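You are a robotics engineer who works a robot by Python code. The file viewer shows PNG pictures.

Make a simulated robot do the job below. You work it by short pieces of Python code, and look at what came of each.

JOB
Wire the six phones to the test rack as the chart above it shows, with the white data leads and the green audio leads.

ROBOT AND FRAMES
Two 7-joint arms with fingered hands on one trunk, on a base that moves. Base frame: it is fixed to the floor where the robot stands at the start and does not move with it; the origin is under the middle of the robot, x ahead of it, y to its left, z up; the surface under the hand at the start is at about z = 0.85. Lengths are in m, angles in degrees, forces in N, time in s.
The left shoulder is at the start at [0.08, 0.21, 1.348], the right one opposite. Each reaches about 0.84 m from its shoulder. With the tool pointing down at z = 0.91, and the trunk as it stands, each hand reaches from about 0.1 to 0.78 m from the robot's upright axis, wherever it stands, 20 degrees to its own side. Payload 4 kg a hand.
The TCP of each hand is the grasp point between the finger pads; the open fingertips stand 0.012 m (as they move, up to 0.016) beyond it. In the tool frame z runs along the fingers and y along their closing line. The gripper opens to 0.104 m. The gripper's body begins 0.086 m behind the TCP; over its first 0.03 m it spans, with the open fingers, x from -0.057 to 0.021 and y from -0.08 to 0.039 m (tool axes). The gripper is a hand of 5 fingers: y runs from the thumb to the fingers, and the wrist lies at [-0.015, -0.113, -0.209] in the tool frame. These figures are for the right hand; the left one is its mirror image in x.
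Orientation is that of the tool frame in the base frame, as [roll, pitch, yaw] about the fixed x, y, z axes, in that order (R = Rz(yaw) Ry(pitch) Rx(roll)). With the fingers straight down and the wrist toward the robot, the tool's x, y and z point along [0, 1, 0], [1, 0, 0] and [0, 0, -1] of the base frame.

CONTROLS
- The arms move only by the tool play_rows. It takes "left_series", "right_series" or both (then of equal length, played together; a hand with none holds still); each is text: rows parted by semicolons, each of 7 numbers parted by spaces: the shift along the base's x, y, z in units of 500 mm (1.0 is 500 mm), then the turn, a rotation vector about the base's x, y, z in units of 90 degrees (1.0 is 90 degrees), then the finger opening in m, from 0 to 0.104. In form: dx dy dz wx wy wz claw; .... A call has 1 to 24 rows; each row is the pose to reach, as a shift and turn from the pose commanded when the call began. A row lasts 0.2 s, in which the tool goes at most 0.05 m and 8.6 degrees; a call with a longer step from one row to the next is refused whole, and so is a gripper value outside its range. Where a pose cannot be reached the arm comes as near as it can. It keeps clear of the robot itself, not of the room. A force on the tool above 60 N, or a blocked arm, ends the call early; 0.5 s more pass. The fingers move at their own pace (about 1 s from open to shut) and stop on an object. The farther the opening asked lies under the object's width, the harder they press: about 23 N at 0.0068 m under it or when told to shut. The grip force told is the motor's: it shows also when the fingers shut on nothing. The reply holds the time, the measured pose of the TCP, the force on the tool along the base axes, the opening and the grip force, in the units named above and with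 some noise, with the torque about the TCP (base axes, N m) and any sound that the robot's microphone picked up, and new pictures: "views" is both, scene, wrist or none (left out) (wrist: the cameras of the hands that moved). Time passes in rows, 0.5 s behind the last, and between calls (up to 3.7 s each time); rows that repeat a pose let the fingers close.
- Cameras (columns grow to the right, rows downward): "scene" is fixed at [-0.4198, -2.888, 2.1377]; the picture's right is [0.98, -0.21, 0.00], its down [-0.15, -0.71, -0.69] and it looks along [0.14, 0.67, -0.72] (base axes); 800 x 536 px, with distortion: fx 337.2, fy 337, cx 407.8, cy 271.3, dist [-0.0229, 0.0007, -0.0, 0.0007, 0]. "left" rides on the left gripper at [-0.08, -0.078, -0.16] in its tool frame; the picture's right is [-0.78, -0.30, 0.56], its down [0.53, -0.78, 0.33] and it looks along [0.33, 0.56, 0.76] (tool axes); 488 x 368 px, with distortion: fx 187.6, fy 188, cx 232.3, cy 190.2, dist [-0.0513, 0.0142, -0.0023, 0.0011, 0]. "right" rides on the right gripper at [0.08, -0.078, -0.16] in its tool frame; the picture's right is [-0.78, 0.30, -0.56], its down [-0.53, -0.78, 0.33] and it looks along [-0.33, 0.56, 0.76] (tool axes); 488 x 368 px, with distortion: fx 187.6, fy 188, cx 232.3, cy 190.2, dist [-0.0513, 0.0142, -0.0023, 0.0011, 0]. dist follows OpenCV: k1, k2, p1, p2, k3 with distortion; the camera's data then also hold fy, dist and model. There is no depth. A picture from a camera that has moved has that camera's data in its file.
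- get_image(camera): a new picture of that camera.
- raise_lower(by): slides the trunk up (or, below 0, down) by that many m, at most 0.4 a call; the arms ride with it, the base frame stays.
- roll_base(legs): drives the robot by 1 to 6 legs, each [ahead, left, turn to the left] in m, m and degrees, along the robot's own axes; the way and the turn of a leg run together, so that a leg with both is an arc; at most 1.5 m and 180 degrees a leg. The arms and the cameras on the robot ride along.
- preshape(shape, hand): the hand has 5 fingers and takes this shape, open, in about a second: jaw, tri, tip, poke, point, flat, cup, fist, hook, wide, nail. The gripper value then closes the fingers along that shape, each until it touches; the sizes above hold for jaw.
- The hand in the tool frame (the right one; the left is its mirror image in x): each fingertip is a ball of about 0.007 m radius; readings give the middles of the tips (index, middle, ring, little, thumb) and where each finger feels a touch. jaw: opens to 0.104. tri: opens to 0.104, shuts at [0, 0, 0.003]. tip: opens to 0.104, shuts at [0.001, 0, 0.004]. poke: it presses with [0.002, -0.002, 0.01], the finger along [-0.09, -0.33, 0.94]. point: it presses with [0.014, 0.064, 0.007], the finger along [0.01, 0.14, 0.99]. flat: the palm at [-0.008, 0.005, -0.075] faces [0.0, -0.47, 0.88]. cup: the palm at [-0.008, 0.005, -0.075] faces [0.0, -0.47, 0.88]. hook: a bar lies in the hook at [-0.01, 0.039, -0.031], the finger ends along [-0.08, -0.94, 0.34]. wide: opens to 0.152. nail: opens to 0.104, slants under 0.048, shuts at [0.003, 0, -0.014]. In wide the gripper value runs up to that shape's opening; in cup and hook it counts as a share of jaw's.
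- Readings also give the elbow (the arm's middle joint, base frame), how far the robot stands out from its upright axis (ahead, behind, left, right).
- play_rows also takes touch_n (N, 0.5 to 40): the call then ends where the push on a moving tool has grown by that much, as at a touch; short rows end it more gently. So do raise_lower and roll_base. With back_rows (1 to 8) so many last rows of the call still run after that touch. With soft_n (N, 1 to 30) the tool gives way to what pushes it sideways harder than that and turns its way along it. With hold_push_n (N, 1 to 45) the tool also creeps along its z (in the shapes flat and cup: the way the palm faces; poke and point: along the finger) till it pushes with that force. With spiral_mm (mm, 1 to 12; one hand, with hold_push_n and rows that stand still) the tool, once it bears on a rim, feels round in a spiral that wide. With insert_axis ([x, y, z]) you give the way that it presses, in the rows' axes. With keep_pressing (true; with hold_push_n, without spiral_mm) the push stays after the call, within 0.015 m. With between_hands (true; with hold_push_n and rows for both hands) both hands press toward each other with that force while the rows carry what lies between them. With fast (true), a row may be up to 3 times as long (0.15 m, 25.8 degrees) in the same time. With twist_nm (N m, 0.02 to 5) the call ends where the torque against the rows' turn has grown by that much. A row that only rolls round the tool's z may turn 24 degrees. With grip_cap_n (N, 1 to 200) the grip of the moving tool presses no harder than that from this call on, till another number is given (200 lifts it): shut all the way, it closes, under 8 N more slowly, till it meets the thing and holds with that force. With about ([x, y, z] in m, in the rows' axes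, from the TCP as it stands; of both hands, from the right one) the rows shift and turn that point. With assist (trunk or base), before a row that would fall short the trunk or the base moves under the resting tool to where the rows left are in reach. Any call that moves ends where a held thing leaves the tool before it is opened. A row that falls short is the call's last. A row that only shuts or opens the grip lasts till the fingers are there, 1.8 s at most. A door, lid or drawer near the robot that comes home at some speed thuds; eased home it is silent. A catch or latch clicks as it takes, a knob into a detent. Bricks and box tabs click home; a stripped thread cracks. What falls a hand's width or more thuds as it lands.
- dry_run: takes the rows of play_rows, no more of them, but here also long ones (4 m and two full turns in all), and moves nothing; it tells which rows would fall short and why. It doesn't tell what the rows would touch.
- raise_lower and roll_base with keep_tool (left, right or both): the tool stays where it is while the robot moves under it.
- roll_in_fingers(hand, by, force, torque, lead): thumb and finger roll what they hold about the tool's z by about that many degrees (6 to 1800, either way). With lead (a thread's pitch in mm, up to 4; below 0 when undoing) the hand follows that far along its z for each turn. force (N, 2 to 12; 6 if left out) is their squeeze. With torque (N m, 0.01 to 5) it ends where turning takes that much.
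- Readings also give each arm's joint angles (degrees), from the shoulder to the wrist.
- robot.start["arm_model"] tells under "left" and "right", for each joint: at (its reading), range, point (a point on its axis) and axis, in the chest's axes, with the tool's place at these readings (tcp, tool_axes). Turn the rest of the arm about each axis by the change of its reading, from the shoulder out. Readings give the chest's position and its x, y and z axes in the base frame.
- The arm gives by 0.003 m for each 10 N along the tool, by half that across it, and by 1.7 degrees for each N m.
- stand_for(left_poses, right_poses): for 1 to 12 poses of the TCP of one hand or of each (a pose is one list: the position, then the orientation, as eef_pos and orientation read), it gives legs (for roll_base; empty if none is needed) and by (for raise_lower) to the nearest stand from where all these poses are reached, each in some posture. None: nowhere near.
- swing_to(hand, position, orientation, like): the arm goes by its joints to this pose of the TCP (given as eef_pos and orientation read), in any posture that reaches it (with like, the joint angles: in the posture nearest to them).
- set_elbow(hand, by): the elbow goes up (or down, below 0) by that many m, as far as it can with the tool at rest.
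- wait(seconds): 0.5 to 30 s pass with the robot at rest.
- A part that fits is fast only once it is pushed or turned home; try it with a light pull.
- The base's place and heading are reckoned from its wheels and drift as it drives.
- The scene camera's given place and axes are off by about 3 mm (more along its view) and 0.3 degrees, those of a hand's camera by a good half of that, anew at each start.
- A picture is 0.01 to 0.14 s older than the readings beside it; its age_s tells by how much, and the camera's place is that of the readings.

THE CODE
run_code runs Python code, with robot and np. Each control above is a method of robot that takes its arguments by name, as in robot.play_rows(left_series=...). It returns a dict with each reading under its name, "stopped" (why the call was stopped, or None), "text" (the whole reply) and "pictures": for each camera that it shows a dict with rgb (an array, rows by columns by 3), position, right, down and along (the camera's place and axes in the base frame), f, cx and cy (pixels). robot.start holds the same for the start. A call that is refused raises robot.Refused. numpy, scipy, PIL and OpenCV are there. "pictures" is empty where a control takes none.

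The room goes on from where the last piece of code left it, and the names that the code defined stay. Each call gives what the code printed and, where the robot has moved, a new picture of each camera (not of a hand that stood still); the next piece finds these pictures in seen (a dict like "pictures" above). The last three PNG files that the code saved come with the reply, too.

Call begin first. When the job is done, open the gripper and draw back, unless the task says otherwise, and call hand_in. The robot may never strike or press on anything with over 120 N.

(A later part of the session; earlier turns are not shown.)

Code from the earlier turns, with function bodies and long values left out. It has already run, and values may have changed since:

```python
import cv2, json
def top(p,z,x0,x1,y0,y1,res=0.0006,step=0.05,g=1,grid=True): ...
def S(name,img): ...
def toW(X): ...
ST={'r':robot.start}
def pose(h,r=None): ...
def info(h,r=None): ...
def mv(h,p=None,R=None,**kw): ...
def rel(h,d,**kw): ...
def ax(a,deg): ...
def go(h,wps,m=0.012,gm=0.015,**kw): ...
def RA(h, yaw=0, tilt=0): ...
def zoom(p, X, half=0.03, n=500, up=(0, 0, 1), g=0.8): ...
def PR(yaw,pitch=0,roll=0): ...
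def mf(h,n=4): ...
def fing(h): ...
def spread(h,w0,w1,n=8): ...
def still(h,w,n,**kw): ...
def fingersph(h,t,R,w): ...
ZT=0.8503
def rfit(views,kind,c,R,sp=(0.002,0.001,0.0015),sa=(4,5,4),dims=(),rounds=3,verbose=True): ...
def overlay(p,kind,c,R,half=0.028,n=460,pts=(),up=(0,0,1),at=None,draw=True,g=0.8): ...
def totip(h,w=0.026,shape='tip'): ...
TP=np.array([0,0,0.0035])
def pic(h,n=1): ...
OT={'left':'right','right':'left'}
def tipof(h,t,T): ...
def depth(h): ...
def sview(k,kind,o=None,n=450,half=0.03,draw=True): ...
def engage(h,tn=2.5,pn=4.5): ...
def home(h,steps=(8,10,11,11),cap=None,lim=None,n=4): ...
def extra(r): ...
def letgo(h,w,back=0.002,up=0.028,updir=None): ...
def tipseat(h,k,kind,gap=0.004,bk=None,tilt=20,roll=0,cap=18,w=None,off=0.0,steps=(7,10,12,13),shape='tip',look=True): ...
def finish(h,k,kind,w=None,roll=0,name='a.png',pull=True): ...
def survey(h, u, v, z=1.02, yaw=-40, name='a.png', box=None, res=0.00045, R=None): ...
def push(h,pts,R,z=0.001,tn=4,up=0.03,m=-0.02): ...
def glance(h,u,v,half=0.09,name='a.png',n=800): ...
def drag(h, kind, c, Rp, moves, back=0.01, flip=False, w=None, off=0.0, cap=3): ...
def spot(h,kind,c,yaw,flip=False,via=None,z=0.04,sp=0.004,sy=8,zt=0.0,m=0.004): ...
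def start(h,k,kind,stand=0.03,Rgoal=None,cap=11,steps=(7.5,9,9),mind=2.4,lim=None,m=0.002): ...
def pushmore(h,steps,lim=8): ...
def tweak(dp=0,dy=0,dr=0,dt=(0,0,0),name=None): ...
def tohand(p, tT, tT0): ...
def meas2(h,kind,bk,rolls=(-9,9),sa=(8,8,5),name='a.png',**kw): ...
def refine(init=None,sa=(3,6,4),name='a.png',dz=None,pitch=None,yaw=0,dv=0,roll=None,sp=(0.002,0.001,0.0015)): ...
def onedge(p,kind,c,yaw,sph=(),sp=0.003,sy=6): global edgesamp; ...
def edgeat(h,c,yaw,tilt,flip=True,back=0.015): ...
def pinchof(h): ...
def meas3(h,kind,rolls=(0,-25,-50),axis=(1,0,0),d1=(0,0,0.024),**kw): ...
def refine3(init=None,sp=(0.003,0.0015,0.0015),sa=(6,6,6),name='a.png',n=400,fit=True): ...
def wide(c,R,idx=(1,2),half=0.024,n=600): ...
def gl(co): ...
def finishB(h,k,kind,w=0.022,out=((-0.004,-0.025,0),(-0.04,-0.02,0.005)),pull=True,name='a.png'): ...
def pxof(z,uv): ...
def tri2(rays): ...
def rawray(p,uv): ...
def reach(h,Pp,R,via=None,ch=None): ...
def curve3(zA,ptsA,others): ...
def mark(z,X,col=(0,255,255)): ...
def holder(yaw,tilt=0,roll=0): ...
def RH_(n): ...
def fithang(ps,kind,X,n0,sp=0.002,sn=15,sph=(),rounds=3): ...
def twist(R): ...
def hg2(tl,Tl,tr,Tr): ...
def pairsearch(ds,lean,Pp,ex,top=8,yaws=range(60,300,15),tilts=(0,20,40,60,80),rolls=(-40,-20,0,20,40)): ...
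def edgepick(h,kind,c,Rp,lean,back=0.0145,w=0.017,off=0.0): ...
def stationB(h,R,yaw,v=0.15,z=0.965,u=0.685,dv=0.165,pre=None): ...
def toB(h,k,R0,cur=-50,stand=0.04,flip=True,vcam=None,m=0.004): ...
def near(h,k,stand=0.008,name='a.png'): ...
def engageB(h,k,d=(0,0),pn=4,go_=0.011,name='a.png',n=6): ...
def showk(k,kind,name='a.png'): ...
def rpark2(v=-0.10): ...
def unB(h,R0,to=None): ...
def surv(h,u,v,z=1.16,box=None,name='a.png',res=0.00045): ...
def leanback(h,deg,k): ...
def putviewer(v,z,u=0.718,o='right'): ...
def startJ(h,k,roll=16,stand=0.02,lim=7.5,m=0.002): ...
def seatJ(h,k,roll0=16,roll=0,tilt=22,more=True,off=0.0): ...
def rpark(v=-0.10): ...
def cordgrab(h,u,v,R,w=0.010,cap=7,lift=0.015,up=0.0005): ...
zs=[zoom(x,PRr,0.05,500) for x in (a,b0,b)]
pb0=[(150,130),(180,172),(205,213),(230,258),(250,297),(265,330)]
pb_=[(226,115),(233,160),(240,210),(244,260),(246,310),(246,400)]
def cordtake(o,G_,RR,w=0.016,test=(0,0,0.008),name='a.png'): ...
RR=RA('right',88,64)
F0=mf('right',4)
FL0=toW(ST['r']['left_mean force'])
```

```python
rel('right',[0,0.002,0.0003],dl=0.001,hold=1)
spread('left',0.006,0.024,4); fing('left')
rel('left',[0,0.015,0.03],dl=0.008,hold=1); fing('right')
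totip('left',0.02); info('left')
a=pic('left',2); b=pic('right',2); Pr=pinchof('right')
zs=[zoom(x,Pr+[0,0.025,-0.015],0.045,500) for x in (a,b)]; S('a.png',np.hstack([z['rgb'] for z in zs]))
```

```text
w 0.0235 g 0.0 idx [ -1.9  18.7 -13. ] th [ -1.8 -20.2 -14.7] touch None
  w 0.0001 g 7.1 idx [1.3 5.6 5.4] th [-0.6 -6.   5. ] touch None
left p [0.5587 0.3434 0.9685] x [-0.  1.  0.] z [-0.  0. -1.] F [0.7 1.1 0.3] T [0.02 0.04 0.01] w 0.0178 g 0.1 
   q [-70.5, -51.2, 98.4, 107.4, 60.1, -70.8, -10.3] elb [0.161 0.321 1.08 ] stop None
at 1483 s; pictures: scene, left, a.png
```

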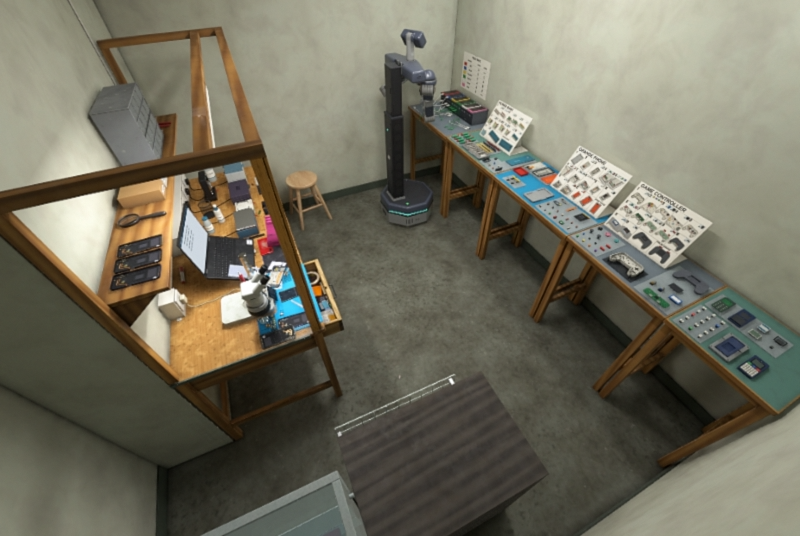

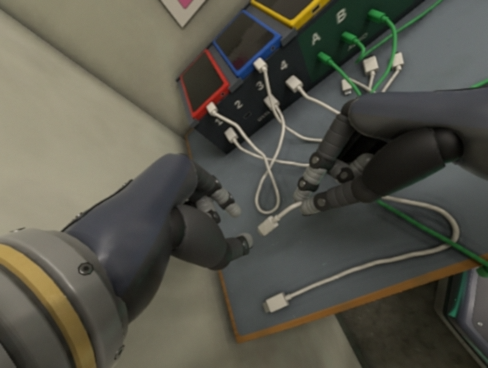

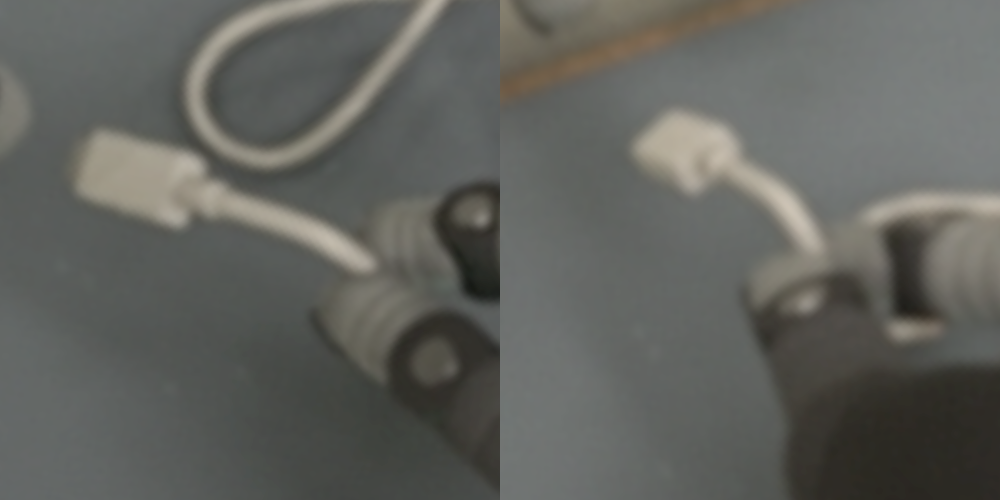

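```python
E_,e=tri2([pxof(zs[0],(218,200)),pxof(zs[1],(222,162))]); F_,e2=tri2([pxof(zs[0],(88,160)),pxof(zs[1],(160,135))]); print(E_,e,F_,e2,Pr)
d_=(F_-E_)/np.linalg.norm(F_-E_); R_=PR(np.degrees(np.arctan2(d_[1],d_[0])),np.degrees(np.arcsin(d_[2])))
c_,R_=rfit([(a,None,None,[]),(b,None,None,fingersph('right',*pose('right'),0))],'C',E_+d_*0.032,R_,sp=(0.002,0.002,0.002),sa=(12,8,6))
S('a.png',np.hstack([overlay(x,'C',c_,R_,0.03,450) for x in (a,b)]))
tr_,Tr_=pose('right'); print('in holder',Tr_.T@(c_-Pr),Tr_.T@R_[:,0])
def taker(c,R,face,lean,sgn,flip,back=0.015):
    # face 'flat': closing line along plug z ; 'side': along plug y ; flip: grip B
    A=R@ax([1,0,0],(90 if face=='flat' else 0)+(180 if sgn<0 else 0))
    T=A@(RA('left',180,-lean) if flip else RA('left',0,lean)); return c-R[:,0]*back-T@TP,T
for face in ('flat','side'):
    for flip in (False,True):
        for sgn in (1,-1):
            print(face,'B' if flip else 'A',sgn,[round(hg2(*taker(c_,R_,face,l,sgn,flip),tr_,Tr_)[0],3) for l in (0,15,30,45)], taker(c_,R_,face,30,sgn,flip)[1][:,2].round(1))
```

```text
[0.5525 0.3094 0.945 ] [0.6, 0.6] [0.5547 0.3381 0.9293] [0.3, 0.3] [0.5541 0.2788 0.9421]
C tip [555.  342.3 925.6] hpr [ 87.1 -29.3 -20.7] sd [0.29 0.15 0.15 1.46 0.63 0.43] noise [3.0, 3.0] {}
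in holder [ 0.0135 -0.0019  0.058 ] [-0.0567  0.0083  0.9984]
flat A 1 [np.float64(0.025), np.float64(0.019), np.float64(0.005), np.float64(-0.013)] [-0.8  0.3 -0.5]
flat A -1 [np.float64(0.013), np.float64(-0.004), np.float64(-0.014), np.float64(-0.018)] [0.8 0.5 0. ]
flat B 1 [np.float64(0.028), np.float64(0.025), np.float64(0.017), np.float64(0.008)] [-0.8  0.3 -0.5]
flat B -1 [np.float64(0.027), np.float64(0.022), np.float64(0.01), np.float64(-0.006)] [0.8 0.5 0. ]
side A 1 [np.float64(0.027), np.float64(0.027), np.float64(0.017), np.float64(0.003)] [ 0.3  0.  -1. ]
side A -1 [np.float64(0.014), np.float64(0.003), np.float64(-0.011), np.float64(-0.027)] [-0.3  0.8  0.5]
side B 1 [np.float64(0.027), np.float64(0.027), np.float64(0.013), np.float64(-0.008)] [ 0.3  0.  -1. ]
side B -1 [np.float64(0.026), np.float64(0.021), np.float64(0.016), np.float64(-0.001)] [-0.3  0.8  0.5]
at 1483 s; pictures: a.png
```

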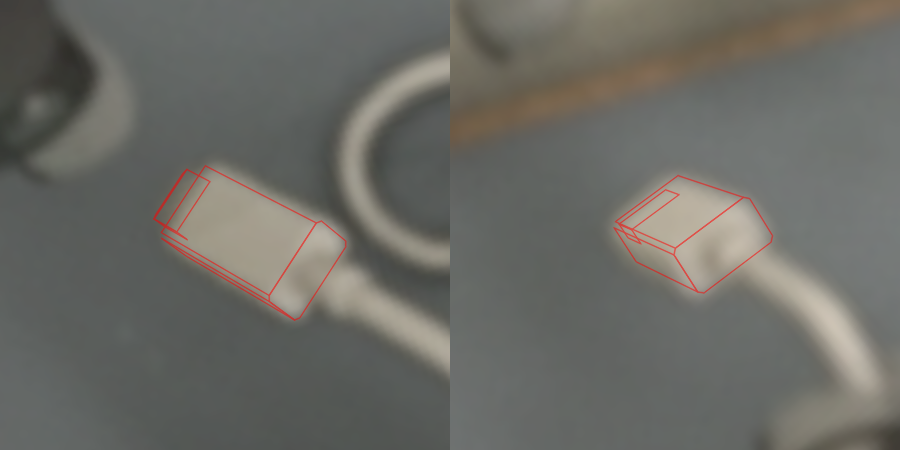

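```python
go('left',[([0.57,0.34,1.0],RA('left',-80,10))],m=0.004,chunk=8,hold=1); info('left')
RH1=RA('right',95,50); RH2=RA('right',130,25); RH3=RA('right',165,10)
wR=[(np.array([0.56,0.22,0.99])-RH1@TP,RH1),(np.array([0.545,0.12,1.0])-RH2@TP,RH2)]
go('right',wR,m=0.004,gm=0.01,dl=0.01,da=3,chunk=8,hold=2); fing('right')
a=pic('left',2); S('a.png',top(a,ZT+0.005,0.42,0.70,0.0,0.46,0.0005,0.02,g=0.8,grid=False))
```

```text
left p [0.5685 0.3402 1.0007] x [-0.18  0.97 -0.17] z [ 0.03 -0.17 -0.99] F [-0.8  0.8 -0.3] T [-0.03 -0.   -0.01] w 0.0173 g 0.1 
   q [-74.1, -53.0, 105.3, 106.3, 64.5, -74.6, 3.1] elb [0.173 0.333 1.085] stop None
  w 0.0001 g 6.9 idx [1.3 5.6 5.4] th [-0.6 -6.   5. ] touch None
at 1490 s; pictures: scene, right, left, a.png
```

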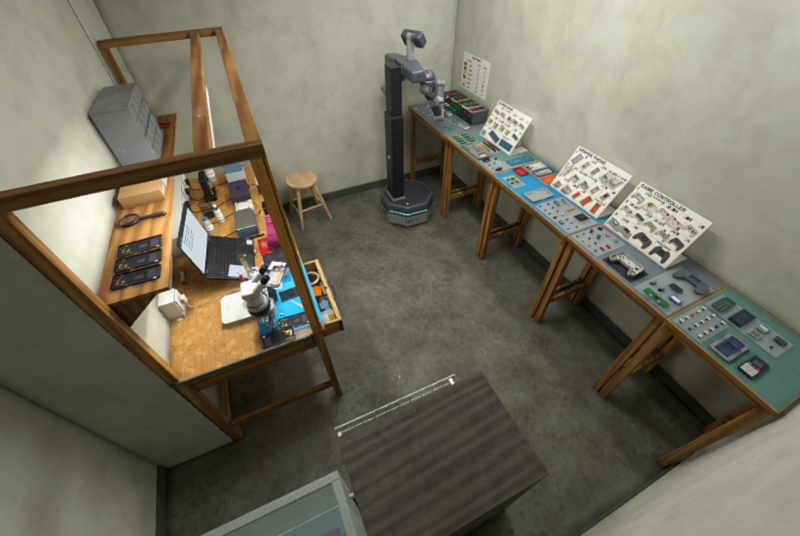

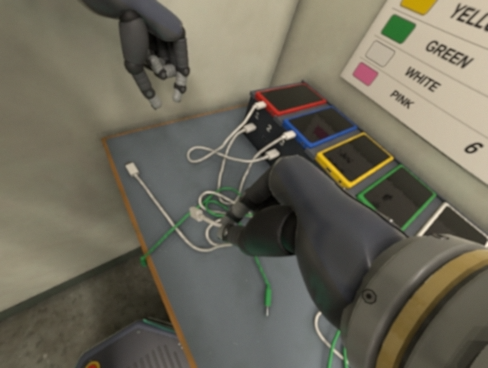

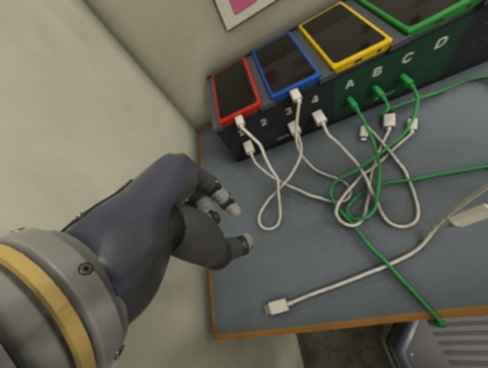

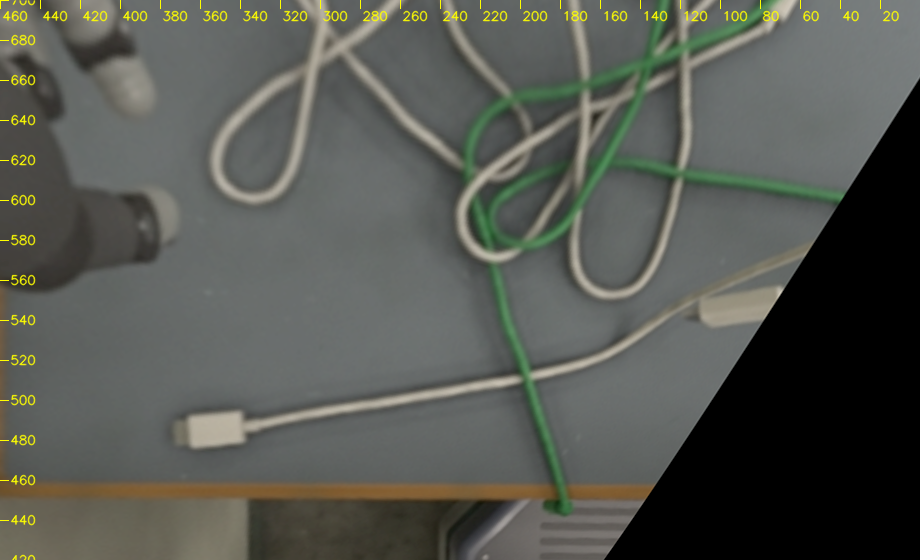

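```python
pl=pic('left',2); pr=pic('right',2); ps=robot.get_image(camera='scene')
S('a.png',cv2.resize(pl['rgb'].astype(np.uint8),None,fx=2,fy=2,interpolation=cv2.INTER_CUBIC))
S('b.png',cv2.resize(pr['rgb'].astype(np.uint8),None,fx=2,fy=2,interpolation=cv2.INTER_CUBIC))
info('left'); info('right'); fing('left'); fing('right')
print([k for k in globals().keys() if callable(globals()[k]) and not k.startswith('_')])
```

```text
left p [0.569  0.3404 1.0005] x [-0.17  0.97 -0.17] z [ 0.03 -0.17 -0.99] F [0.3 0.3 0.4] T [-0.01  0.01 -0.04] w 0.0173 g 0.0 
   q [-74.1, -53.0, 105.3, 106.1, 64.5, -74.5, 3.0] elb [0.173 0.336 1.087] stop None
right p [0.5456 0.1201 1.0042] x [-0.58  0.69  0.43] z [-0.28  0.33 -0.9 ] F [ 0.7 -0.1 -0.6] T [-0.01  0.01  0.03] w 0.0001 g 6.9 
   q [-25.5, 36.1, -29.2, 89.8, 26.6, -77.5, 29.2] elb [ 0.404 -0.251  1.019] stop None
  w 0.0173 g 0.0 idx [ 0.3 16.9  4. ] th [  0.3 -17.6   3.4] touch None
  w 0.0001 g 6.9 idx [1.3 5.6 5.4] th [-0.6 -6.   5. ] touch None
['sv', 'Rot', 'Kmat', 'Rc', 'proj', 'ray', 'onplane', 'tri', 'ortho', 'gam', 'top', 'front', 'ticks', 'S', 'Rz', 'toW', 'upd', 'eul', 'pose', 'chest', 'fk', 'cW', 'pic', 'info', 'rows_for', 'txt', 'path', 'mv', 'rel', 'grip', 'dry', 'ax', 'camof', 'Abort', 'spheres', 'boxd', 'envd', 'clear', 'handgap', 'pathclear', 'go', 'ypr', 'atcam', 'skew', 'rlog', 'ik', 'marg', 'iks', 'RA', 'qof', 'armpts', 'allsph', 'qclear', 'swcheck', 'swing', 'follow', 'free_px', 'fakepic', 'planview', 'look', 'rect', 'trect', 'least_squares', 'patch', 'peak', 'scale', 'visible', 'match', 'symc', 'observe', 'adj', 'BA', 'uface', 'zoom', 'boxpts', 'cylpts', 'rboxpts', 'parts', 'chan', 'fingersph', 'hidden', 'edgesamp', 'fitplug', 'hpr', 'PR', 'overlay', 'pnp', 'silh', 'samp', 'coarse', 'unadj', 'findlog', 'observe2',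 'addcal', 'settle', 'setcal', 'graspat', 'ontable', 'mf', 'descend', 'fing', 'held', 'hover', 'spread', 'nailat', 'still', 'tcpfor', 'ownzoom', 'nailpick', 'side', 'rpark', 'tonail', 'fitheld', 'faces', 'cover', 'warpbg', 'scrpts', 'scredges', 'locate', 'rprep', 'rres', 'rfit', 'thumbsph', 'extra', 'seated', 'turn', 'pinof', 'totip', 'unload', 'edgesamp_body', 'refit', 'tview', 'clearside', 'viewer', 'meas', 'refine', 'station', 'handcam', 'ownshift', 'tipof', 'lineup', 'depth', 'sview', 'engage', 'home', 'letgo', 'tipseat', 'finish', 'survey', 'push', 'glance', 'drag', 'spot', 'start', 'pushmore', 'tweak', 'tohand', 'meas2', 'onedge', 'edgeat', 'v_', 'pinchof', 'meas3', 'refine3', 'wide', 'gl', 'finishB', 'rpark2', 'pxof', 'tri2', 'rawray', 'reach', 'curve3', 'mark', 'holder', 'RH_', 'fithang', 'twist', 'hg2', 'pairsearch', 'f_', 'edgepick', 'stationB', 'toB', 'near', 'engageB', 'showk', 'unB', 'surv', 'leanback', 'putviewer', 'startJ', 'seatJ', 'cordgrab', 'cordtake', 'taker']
at 1490 s; pictures: a.png, b.png
```

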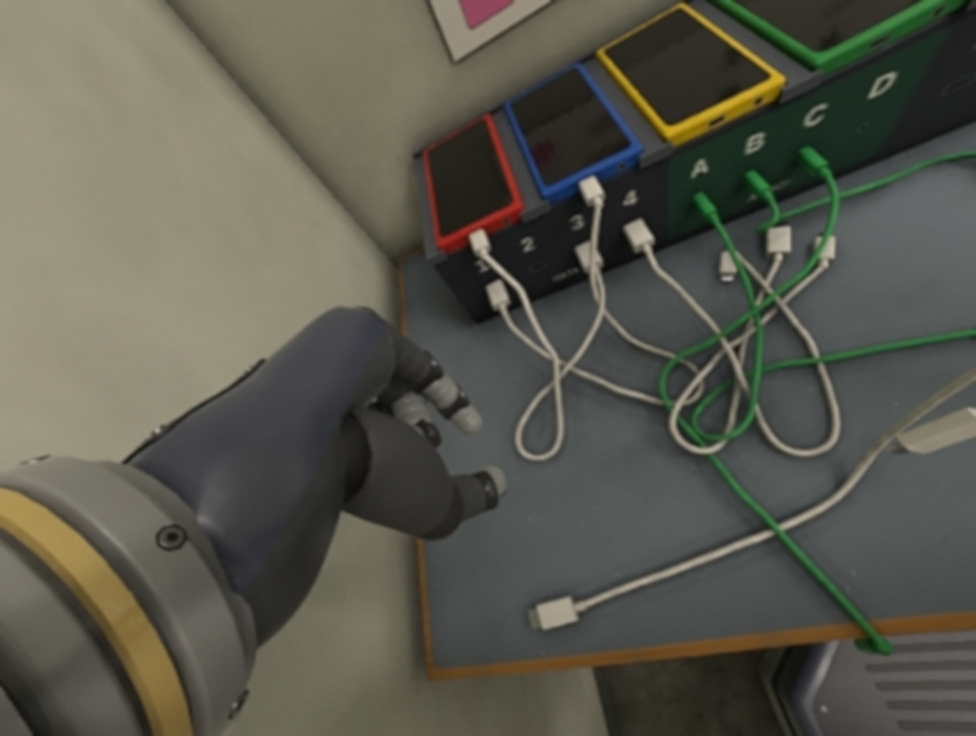

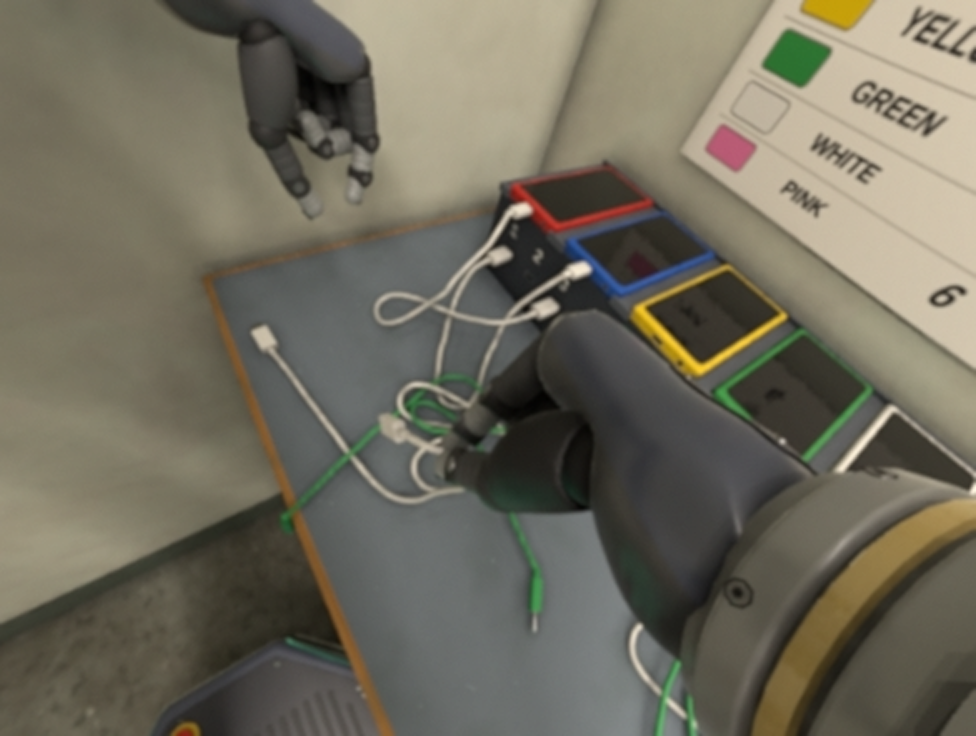

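```python
X,e=tri2([rawray(pl,(778/2,528/2)),rawray(pr,(350/2,452/2))]); print(X,e,(X[2]-ZT)*1000)
zl=zoom(pl,[0.49,0.19,ZT+0.003],0.07,700); zr=zoom(pr,[0.49,0.19,ZT+0.003],0.07,700)
S('a.png',np.hstack([zl['rgb'],zr['rgb']]))
for yaw in (-170,-150,-130,-110):
    for tilt in (0,-20,20):
        R=RA('left',yaw,tilt); print(yaw,tilt,reach('left',[0.495,0.19,ZT+0.01],R),round(hg2(np.array([0.495,0.19,ZT+0.01]),R,*pose('right'))[0],3))
```

```text
[0.5117 0.1979 0.8642] [0.1, 0.1] 13.908836242447542
-170 0 (array([-77., -47.,  80.,  98.,  83., -83., -83.]), 19, 15, array([0.19 , 0.321, 1.067])) 0.055
-170 -20 (array([ -54.,  -44.,   67.,  108.,   78.,  -70., -100.]), 22, 16, array([0.117, 0.274, 1.06 ])) 0.069
-170 20 (array([-96., -50.,  88.,  82.,  91., -93., -73.]), 11, 11, array([0.262, 0.34 , 1.078])) 0.055
-150 0 (array([-65., -44.,  75., 105.,  75., -75., -68.]), 22, 16, array([0.151, 0.293, 1.056])) 0.06
-150 -20 (array([-45., -46.,  55., 116.,  66., -56., -80.]), 20, 17, array([0.087, 0.256, 1.069])) 0.065
-150 20 (array([-83., -46.,  86.,  88.,  87., -87., -61.]), 20, 15, array([0.213, 0.321, 1.061])) 0.068
-130 0 (array([-52., -41.,  66., 112.,  64., -66., -51.]), 25, 17, array([0.118, 0.26 , 1.049])) 0.065
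-130 -20 (array([-38., -46.,  44., 121.,  43., -46., -50.]), 20, 18, array([0.071, 0.239, 1.072])) 0.061
-130 20 (array([-68., -40.,  82.,  96.,  80., -80., -48.]), 26, 16, array([0.167, 0.286, 1.043])) 0.08
-110 0 (array([-41., -40.,  54., 118.,  48., -59., -29.]), 26, 19, array([0.094, 0.229, 1.046])) 0.069
-110 -20 (array([-34., -43.,  33., 125.,  11., -47., -14.]), 22, 20, array([0.072, 0.222, 1.06 ])) 0.055
-110 20 (array([-50., -35.,  72., 104.,  71., -73., -35.]), 31, 19, array([0.128, 0.236, 1.029])) 0.09
at 1490 s; pictures: a.png
```

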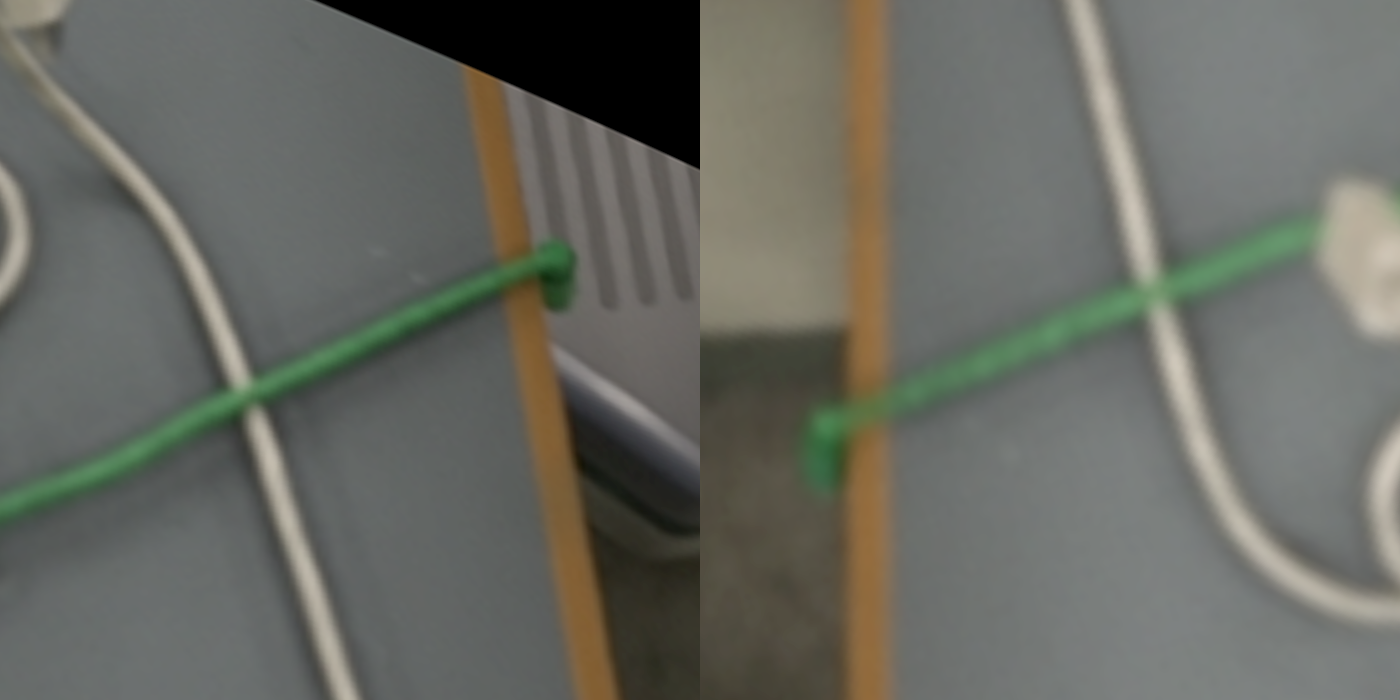

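```python
C=curve3(zl,[(250,399),(310,370),(370,341),(430,313),(490,286),(545,261)],[(zr,[(620-0,228),(452,292),(350,335),(250,378),(170,410),(125,424)])]); print((C*[1000,1000,1000,1]).round(1))
Rg=RA('left',-150,0)
G_=np.array([0.490,0.192,ZT+0.06])
go('left',[([0.53,0.28,0.98],RA('left',-105,0)),(G_-Rg@TP,Rg)],chunk=4,hold=2,w=0.014); info('left')
a=pic('left',2); b=pic('right',2)
zl=zoom(a,[0.49,0.19,ZT+0.008],0.06,700); zr=zoom(b,[0.49,0.19,ZT+0.008],0.06,700)
for z in (zl,zr): mark(z,C[:,:3])
S('a.png',np.hstack([zl['rgb'],zr['rgb']]))
```

```text
[[510.9 198.9 860.9   0.9]
 [498.6 194.5 859.4   0.8]
 [486.  189.9 857.5   0.3]
 [473.1 185.4 855.4   0.6]
 [460.1 181.1 853.8   0.6]
 [448.  177.2 852.9   0.4]]
left p [0.4897 0.1931 0.9152] x [ 0.87  0.5  -0.01] z [-0.   -0.01 -1.  ] F [ 0.2  0.6 -0.2] T [0.   0.01 0.03] w 0.0138 g 0.1 
   q [-66.5, -48.8, 80.1, 111.4, 81.0, -78.6, -61.8] elb [0.148 0.315 1.077] stop None
at 1494 s; pictures: scene, left, a.png
```

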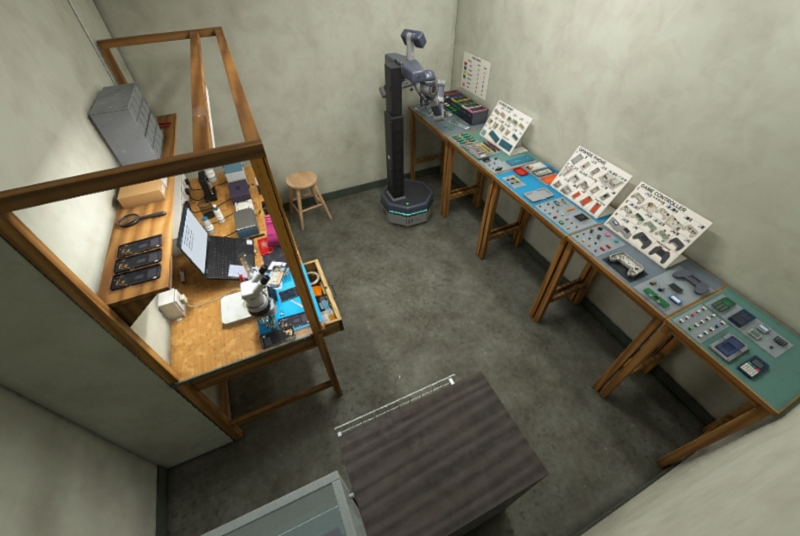

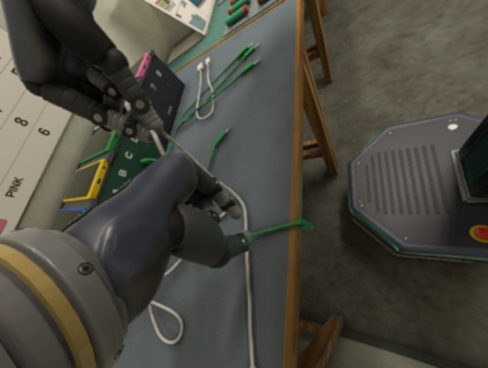

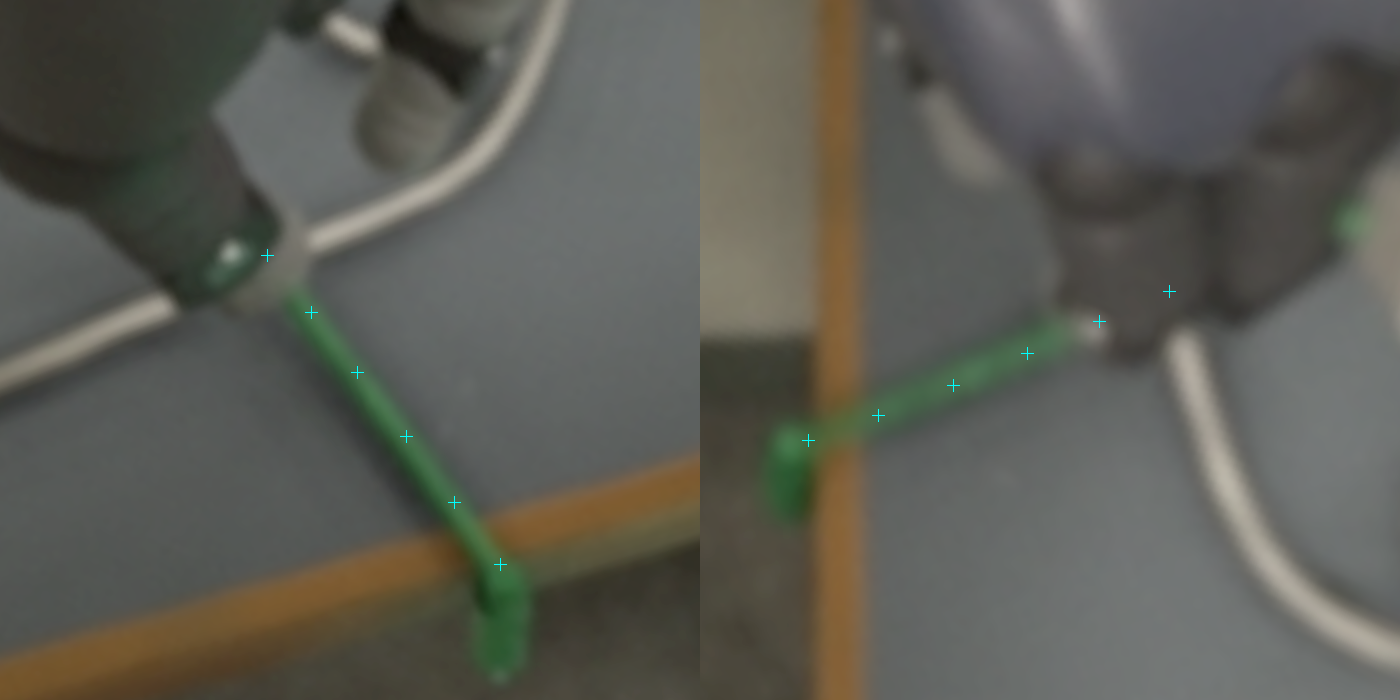

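```python
d=cordgrab('left',0.495,0.193,RA('left',-158,0),w=0.012,lift=0.02)
a=pic('left',2); b=pic('right',2); Pp=pinchof('left')
zl=zoom(a,Pp,0.07,600); zr=zoom(b,Pp,0.07,600)
S('a.png',np.hstack([zl['rgb'],zr['rgb']]))
```

```text
STOPPED stopped in row 13 (left hand): the force on the tool changed by as much as was asked; the commanded pose now lies on the row's line, as far along as the tool got
[ 0.8 -1.   0.5]
  w 0.0123 g 0.0 idx [-1.3 12.5  3.9] th [ -1.3 -13.8   2.9] touch None
  w 0.0 g 6.5 idx [-3.   5.4  4.5] th [-1.8 -9.6  3.8] touch None
  w 0.0 g 6.9 idx [-2.3  6.1  5.2] th [-1.1 -9.3  4. ] touch None
tips apart 15.5
at 1504 s; pictures: scene, left, a.png
```

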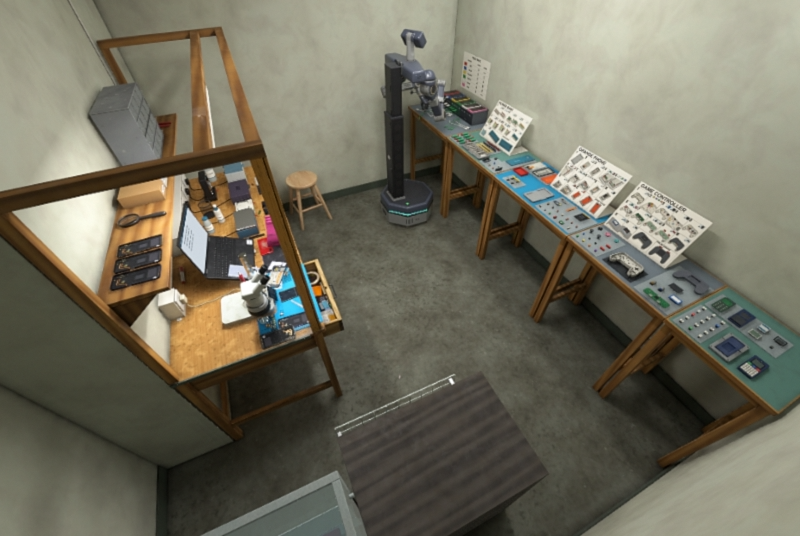

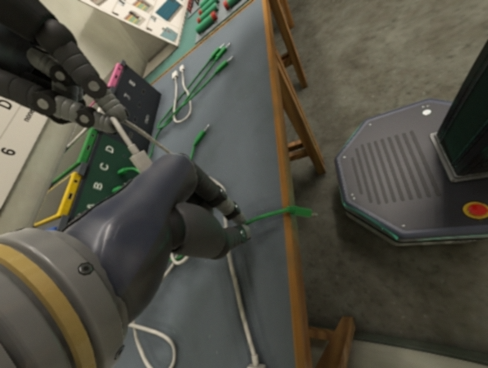

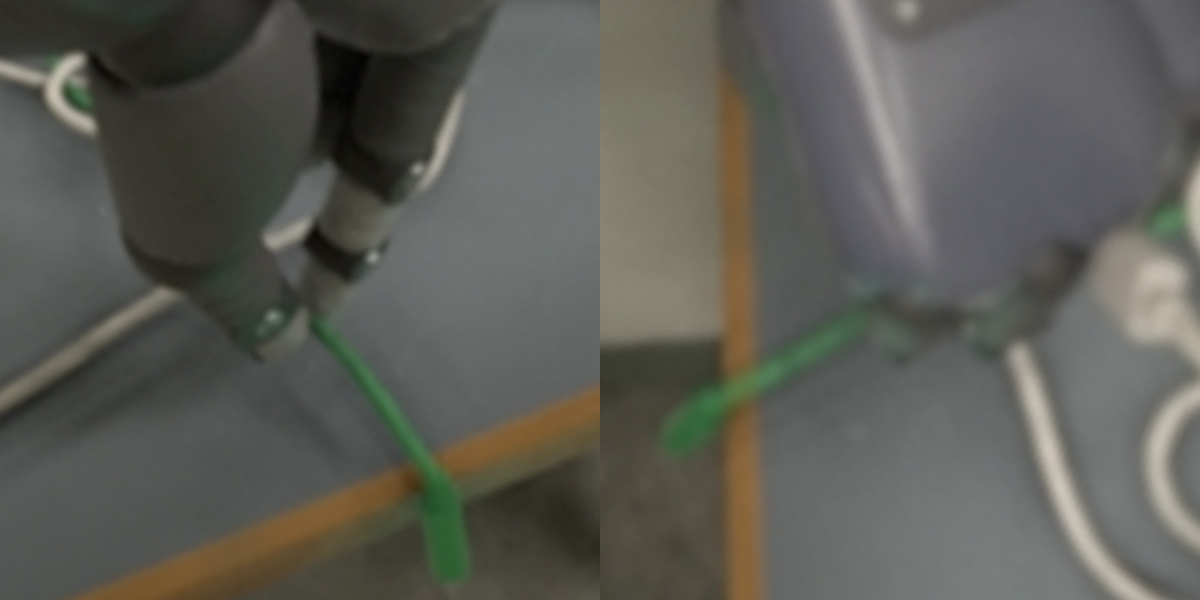

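```python
for Pp in ([0.53,-0.15,1.10],[0.54,-0.17,1.12]):
    for yaw,tilt in ((130,25),(110,25),(90,20),(130,50)):
        print(Pp,yaw,tilt,reach('right',Pp,RA('right',yaw,tilt)))
Pp=pinchof('right'); Rr=pose('right')[1]
go('right',[(np.array([0.535,0.0,1.03])-Rr@TP,Rr)],dl=0.015,chunk=8,hold=1); fing('right')
Rl=pose('left')[1]
go('left',[(np.array([0.505,0.195,ZT+0.09])-Rl@TP,Rl),(np.array([0.53,0.195,ZT+0.11])-Rl@TP,Rl)],dl=0.008,chunk=8,hold=2); fing('left'); info('left')
a=pic('left',2); b=pic('right',2)
S('a.png',np.hstack([top(p,ZT+0.005,0.42,0.78,-0.2,0.45,0.0008,0.05,g=0.8,grid=False) for p in (b,)]))
```

```text
[0.53, -0.15, 1.1] 130 25 (array([  14.,   35.,  -19.,  121.,   57., -115.,   16.]), 0, 0, array([ 0.399, -0.357,  1.012]))
[0.53, -0.15, 1.1] 110 25 (array([  11.,   30.,  -21.,  132.,   41., -115.,   31.]), 0, 0, array([ 0.383, -0.346,  1.002]))
[0.53, -0.15, 1.1] 90 20 (array([  25.,   46.,  -54.,  137.,   33., -115.,   68.]), 0, 0, array([ 0.432, -0.415,  1.053]))
[0.53, -0.15, 1.1] 130 50 (array([  11.,   26.,   -4.,  111.,   71., -113.,   15.]), 2, 2, array([ 0.365, -0.336,  0.992]))
[0.54, -0.17, 1.12] 130 25 (array([  22.,   41.,  -23.,  119.,   65., -114.,   18.]), 1, 0, array([ 0.418, -0.388,  1.031]))
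[0.54, -0.17, 1.12] 110 25 (array([  22.,   38.,  -26.,  129.,   51., -115.,   35.]), 0, 0, array([ 0.407, -0.385,  1.023]))
[0.54, -0.17, 1.12] 90 20 (array([  29.,   52.,  -50.,  136.,   43., -115.,   68.]), 0, 0, array([ 0.443, -0.438,  1.075]))
[0.54, -0.17, 1.12] 130 50 (array([  16.,   32.,   -6.,  108.,   76., -115.,   18.]), 0, 0, array([ 0.386, -0.352,  1.004]))
  w 0.0001 g 7.1 idx [1.3 5.6 5.4] th [-0.6 -6.   5. ] touch None
  w 0.0 g 7.1 idx [-2.3  6.1  5.2] th [-1.1 -9.3  4. ] touch None
left p [0.5297 0.1961 0.9655] x [0.93 0.37 0.  ] z [ 0. -0. -1.] F [ 0.5 -0.4 -0.5] T [-0.06 -0.02 -0.01] w 0.0 g 7.1 
   q [-84.2, -52.6, 96.4, 106.6, 87.6, -87.0, -60.3] elb [0.213 0.345 1.087] stop None
at 1515 s; pictures: scene, right, left, a.png
```

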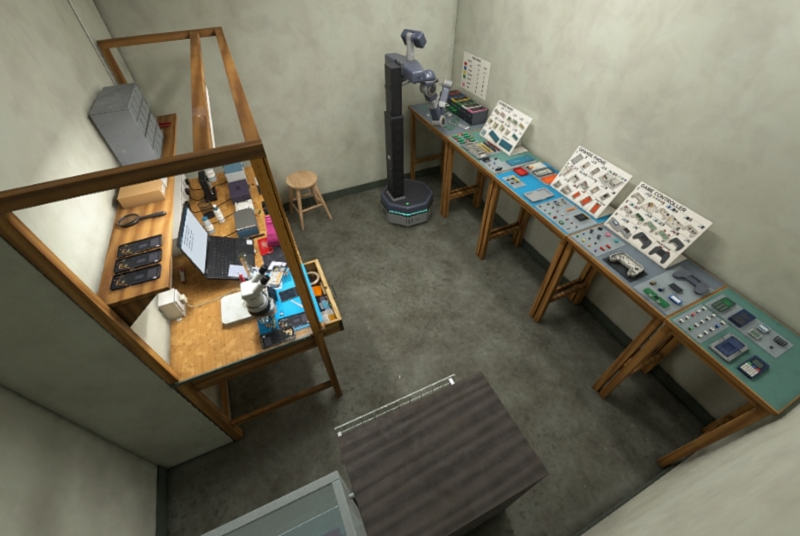

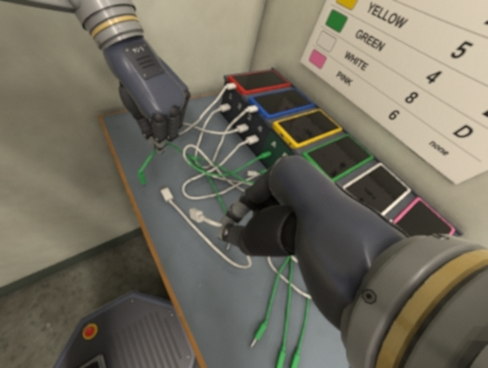

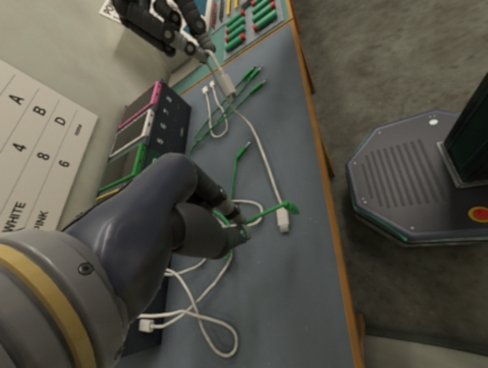

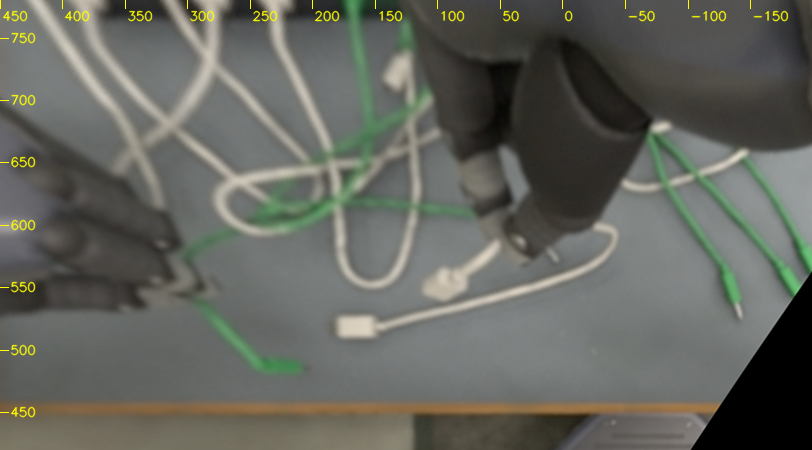

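```python
for Pp in ([0.55,-0.17,0.98],[0.55,-0.17,0.88]):
    for yaw,tilt in ((130,25),(160,10),(180,0),(110,10)):
        print(Pp,yaw,tilt,reach('right',Pp,RA('right',yaw,tilt)))
Rr=RA('right',130,20)
go('right',[(np.array([0.535,-0.08,1.0])-Rr@TP,Rr),(np.array([0.54,-0.16,0.96])-Rr@TP,Rr)],dl=0.012,chunk=8,hold=2); fing('right'); info('right')
a=pic('left',2); b=pic('right',2)
S('a.png',np.hstack([top(p,ZT+0.005,0.42,0.78,-0.32,0.25,0.0008,0.05,g=0.8,grid=False) for p in (a,b)]))
```

```text
[0.55, -0.17, 0.98] 130 25 (array([  13.,   13.,  -13.,  113.,   45., -103.,  -12.]), 12, 12, array([ 0.299, -0.327,  0.973]))
[0.55, -0.17, 0.98] 160 10 (array([  13.,   22.,  -21.,  108.,   48., -110.,  -36.]), 5, 5, array([ 0.342, -0.341,  0.984]))
[0.55, -0.17, 0.98] 180 0 (array([  14.,   24.,  -24.,  107.,   51., -112.,  -54.]), 3, 3, array([ 0.353, -0.347,  0.989]))
[0.55, -0.17, 0.98] 110 10 (array([  6.,   6., -22., 127.,  13., -95.,   5.]), 20, 18, array([ 0.263, -0.32 ,  0.969]))
[0.55, -0.17, 0.88] 130 25 (array([ 14.,   3., -13., 103.,  41., -88., -28.]), 27, 24, array([ 0.245, -0.314,  0.969]))
[0.55, -0.17, 0.88] 160 10 (array([ 14.,  10., -20.,  99.,  41., -97., -52.]), 18, 18, array([ 0.284, -0.327,  0.971]))
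[0.55, -0.17, 0.88] 180 0 (array([  15.,   12.,  -24.,   99.,   42., -100.,  -70.]), 15, 15, array([ 0.294, -0.332,  0.972]))
[0.55, -0.17, 0.88] 110 10 (array([  6.,  -9., -19., 116.,  11., -72.,  -6.]), 31, 24, array([ 0.186, -0.31 ,  0.976]))
  w 0.0001 g 6.7 idx [1.3 4.8 5.2] th [-0.8 -5.9  3.5] touch None
right p [ 0.5401 -0.1605  0.9642] x [-0.6   0.72  0.34] z [-0.22  0.26 -0.94] F [-0.6  0.   0. ] T [-0.02 -0.03  0.  ] w 0.0001 g 6.7 
   q [10.5, 7.8, -14.7, 116.9, 37.4, -98.7, -14.6] elb [ 0.273 -0.321  0.973] stop None
at 1520 s; pictures: scene, right, a.png
```

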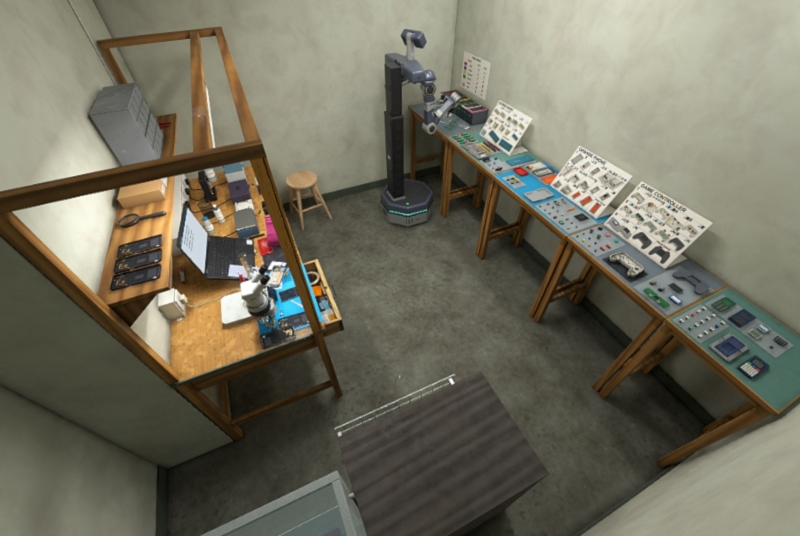

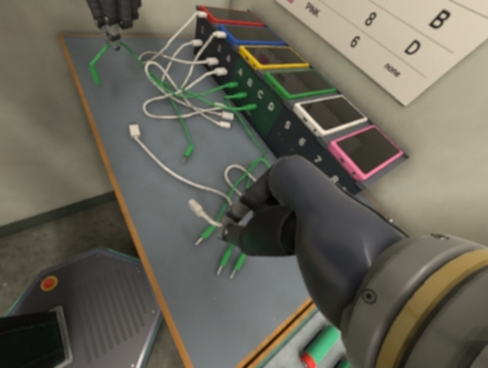

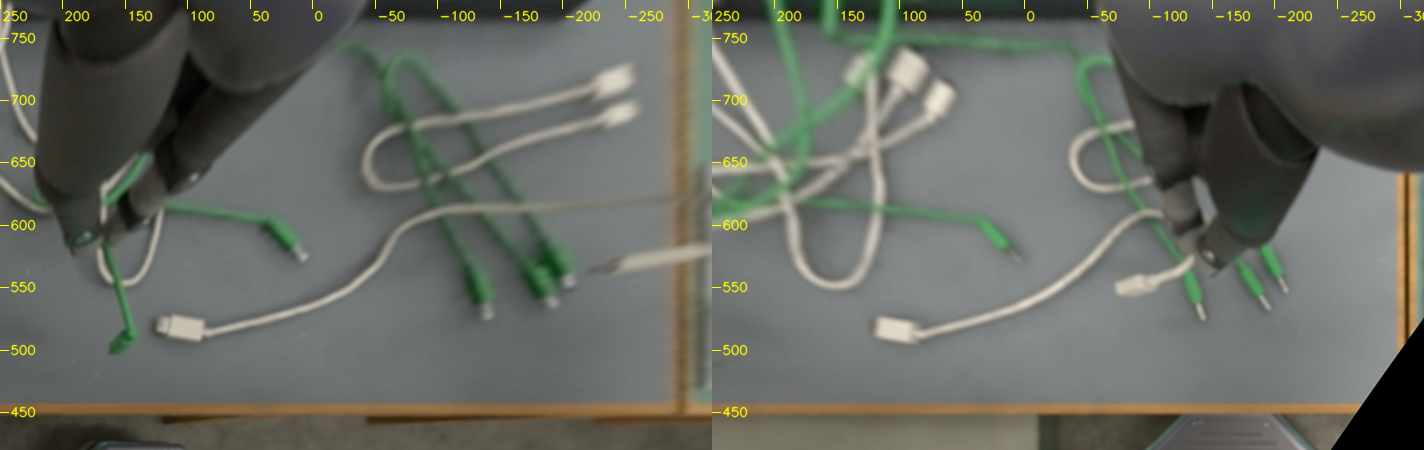

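```python
h='left'
Rl=RA('left',-130,0); dd=PR(-125)[:,0]
tipT=np.array([0.497,0.185,ZT])
p1=tipT-dd*0.040+[0,0,0.10]
go(h,[(p1-Rl@TP,Rl)],dl=0.008,da=4,chunk=8,hold=3); fing(h)
a=pic('left',2); b=pic('right',2)
zl=zoom(a,tipT+[0.01,0.01,0.04],0.07,600); zr=zoom(b,tipT+[0.01,0.01,0.04],0.07,600)
for z in (zl,zr): mark(z,[tipT,tipT+[0,0,0.05],pinchof(h)])
S('a.png',np.hstack([zl['rgb'],zr['rgb']]))
```

```text
w 0.0 g 7.1 idx [-2.3  6.1  5.2] th [-1.1 -9.3  4. ] touch None
at 1523 s; pictures: scene, left, a.png
```

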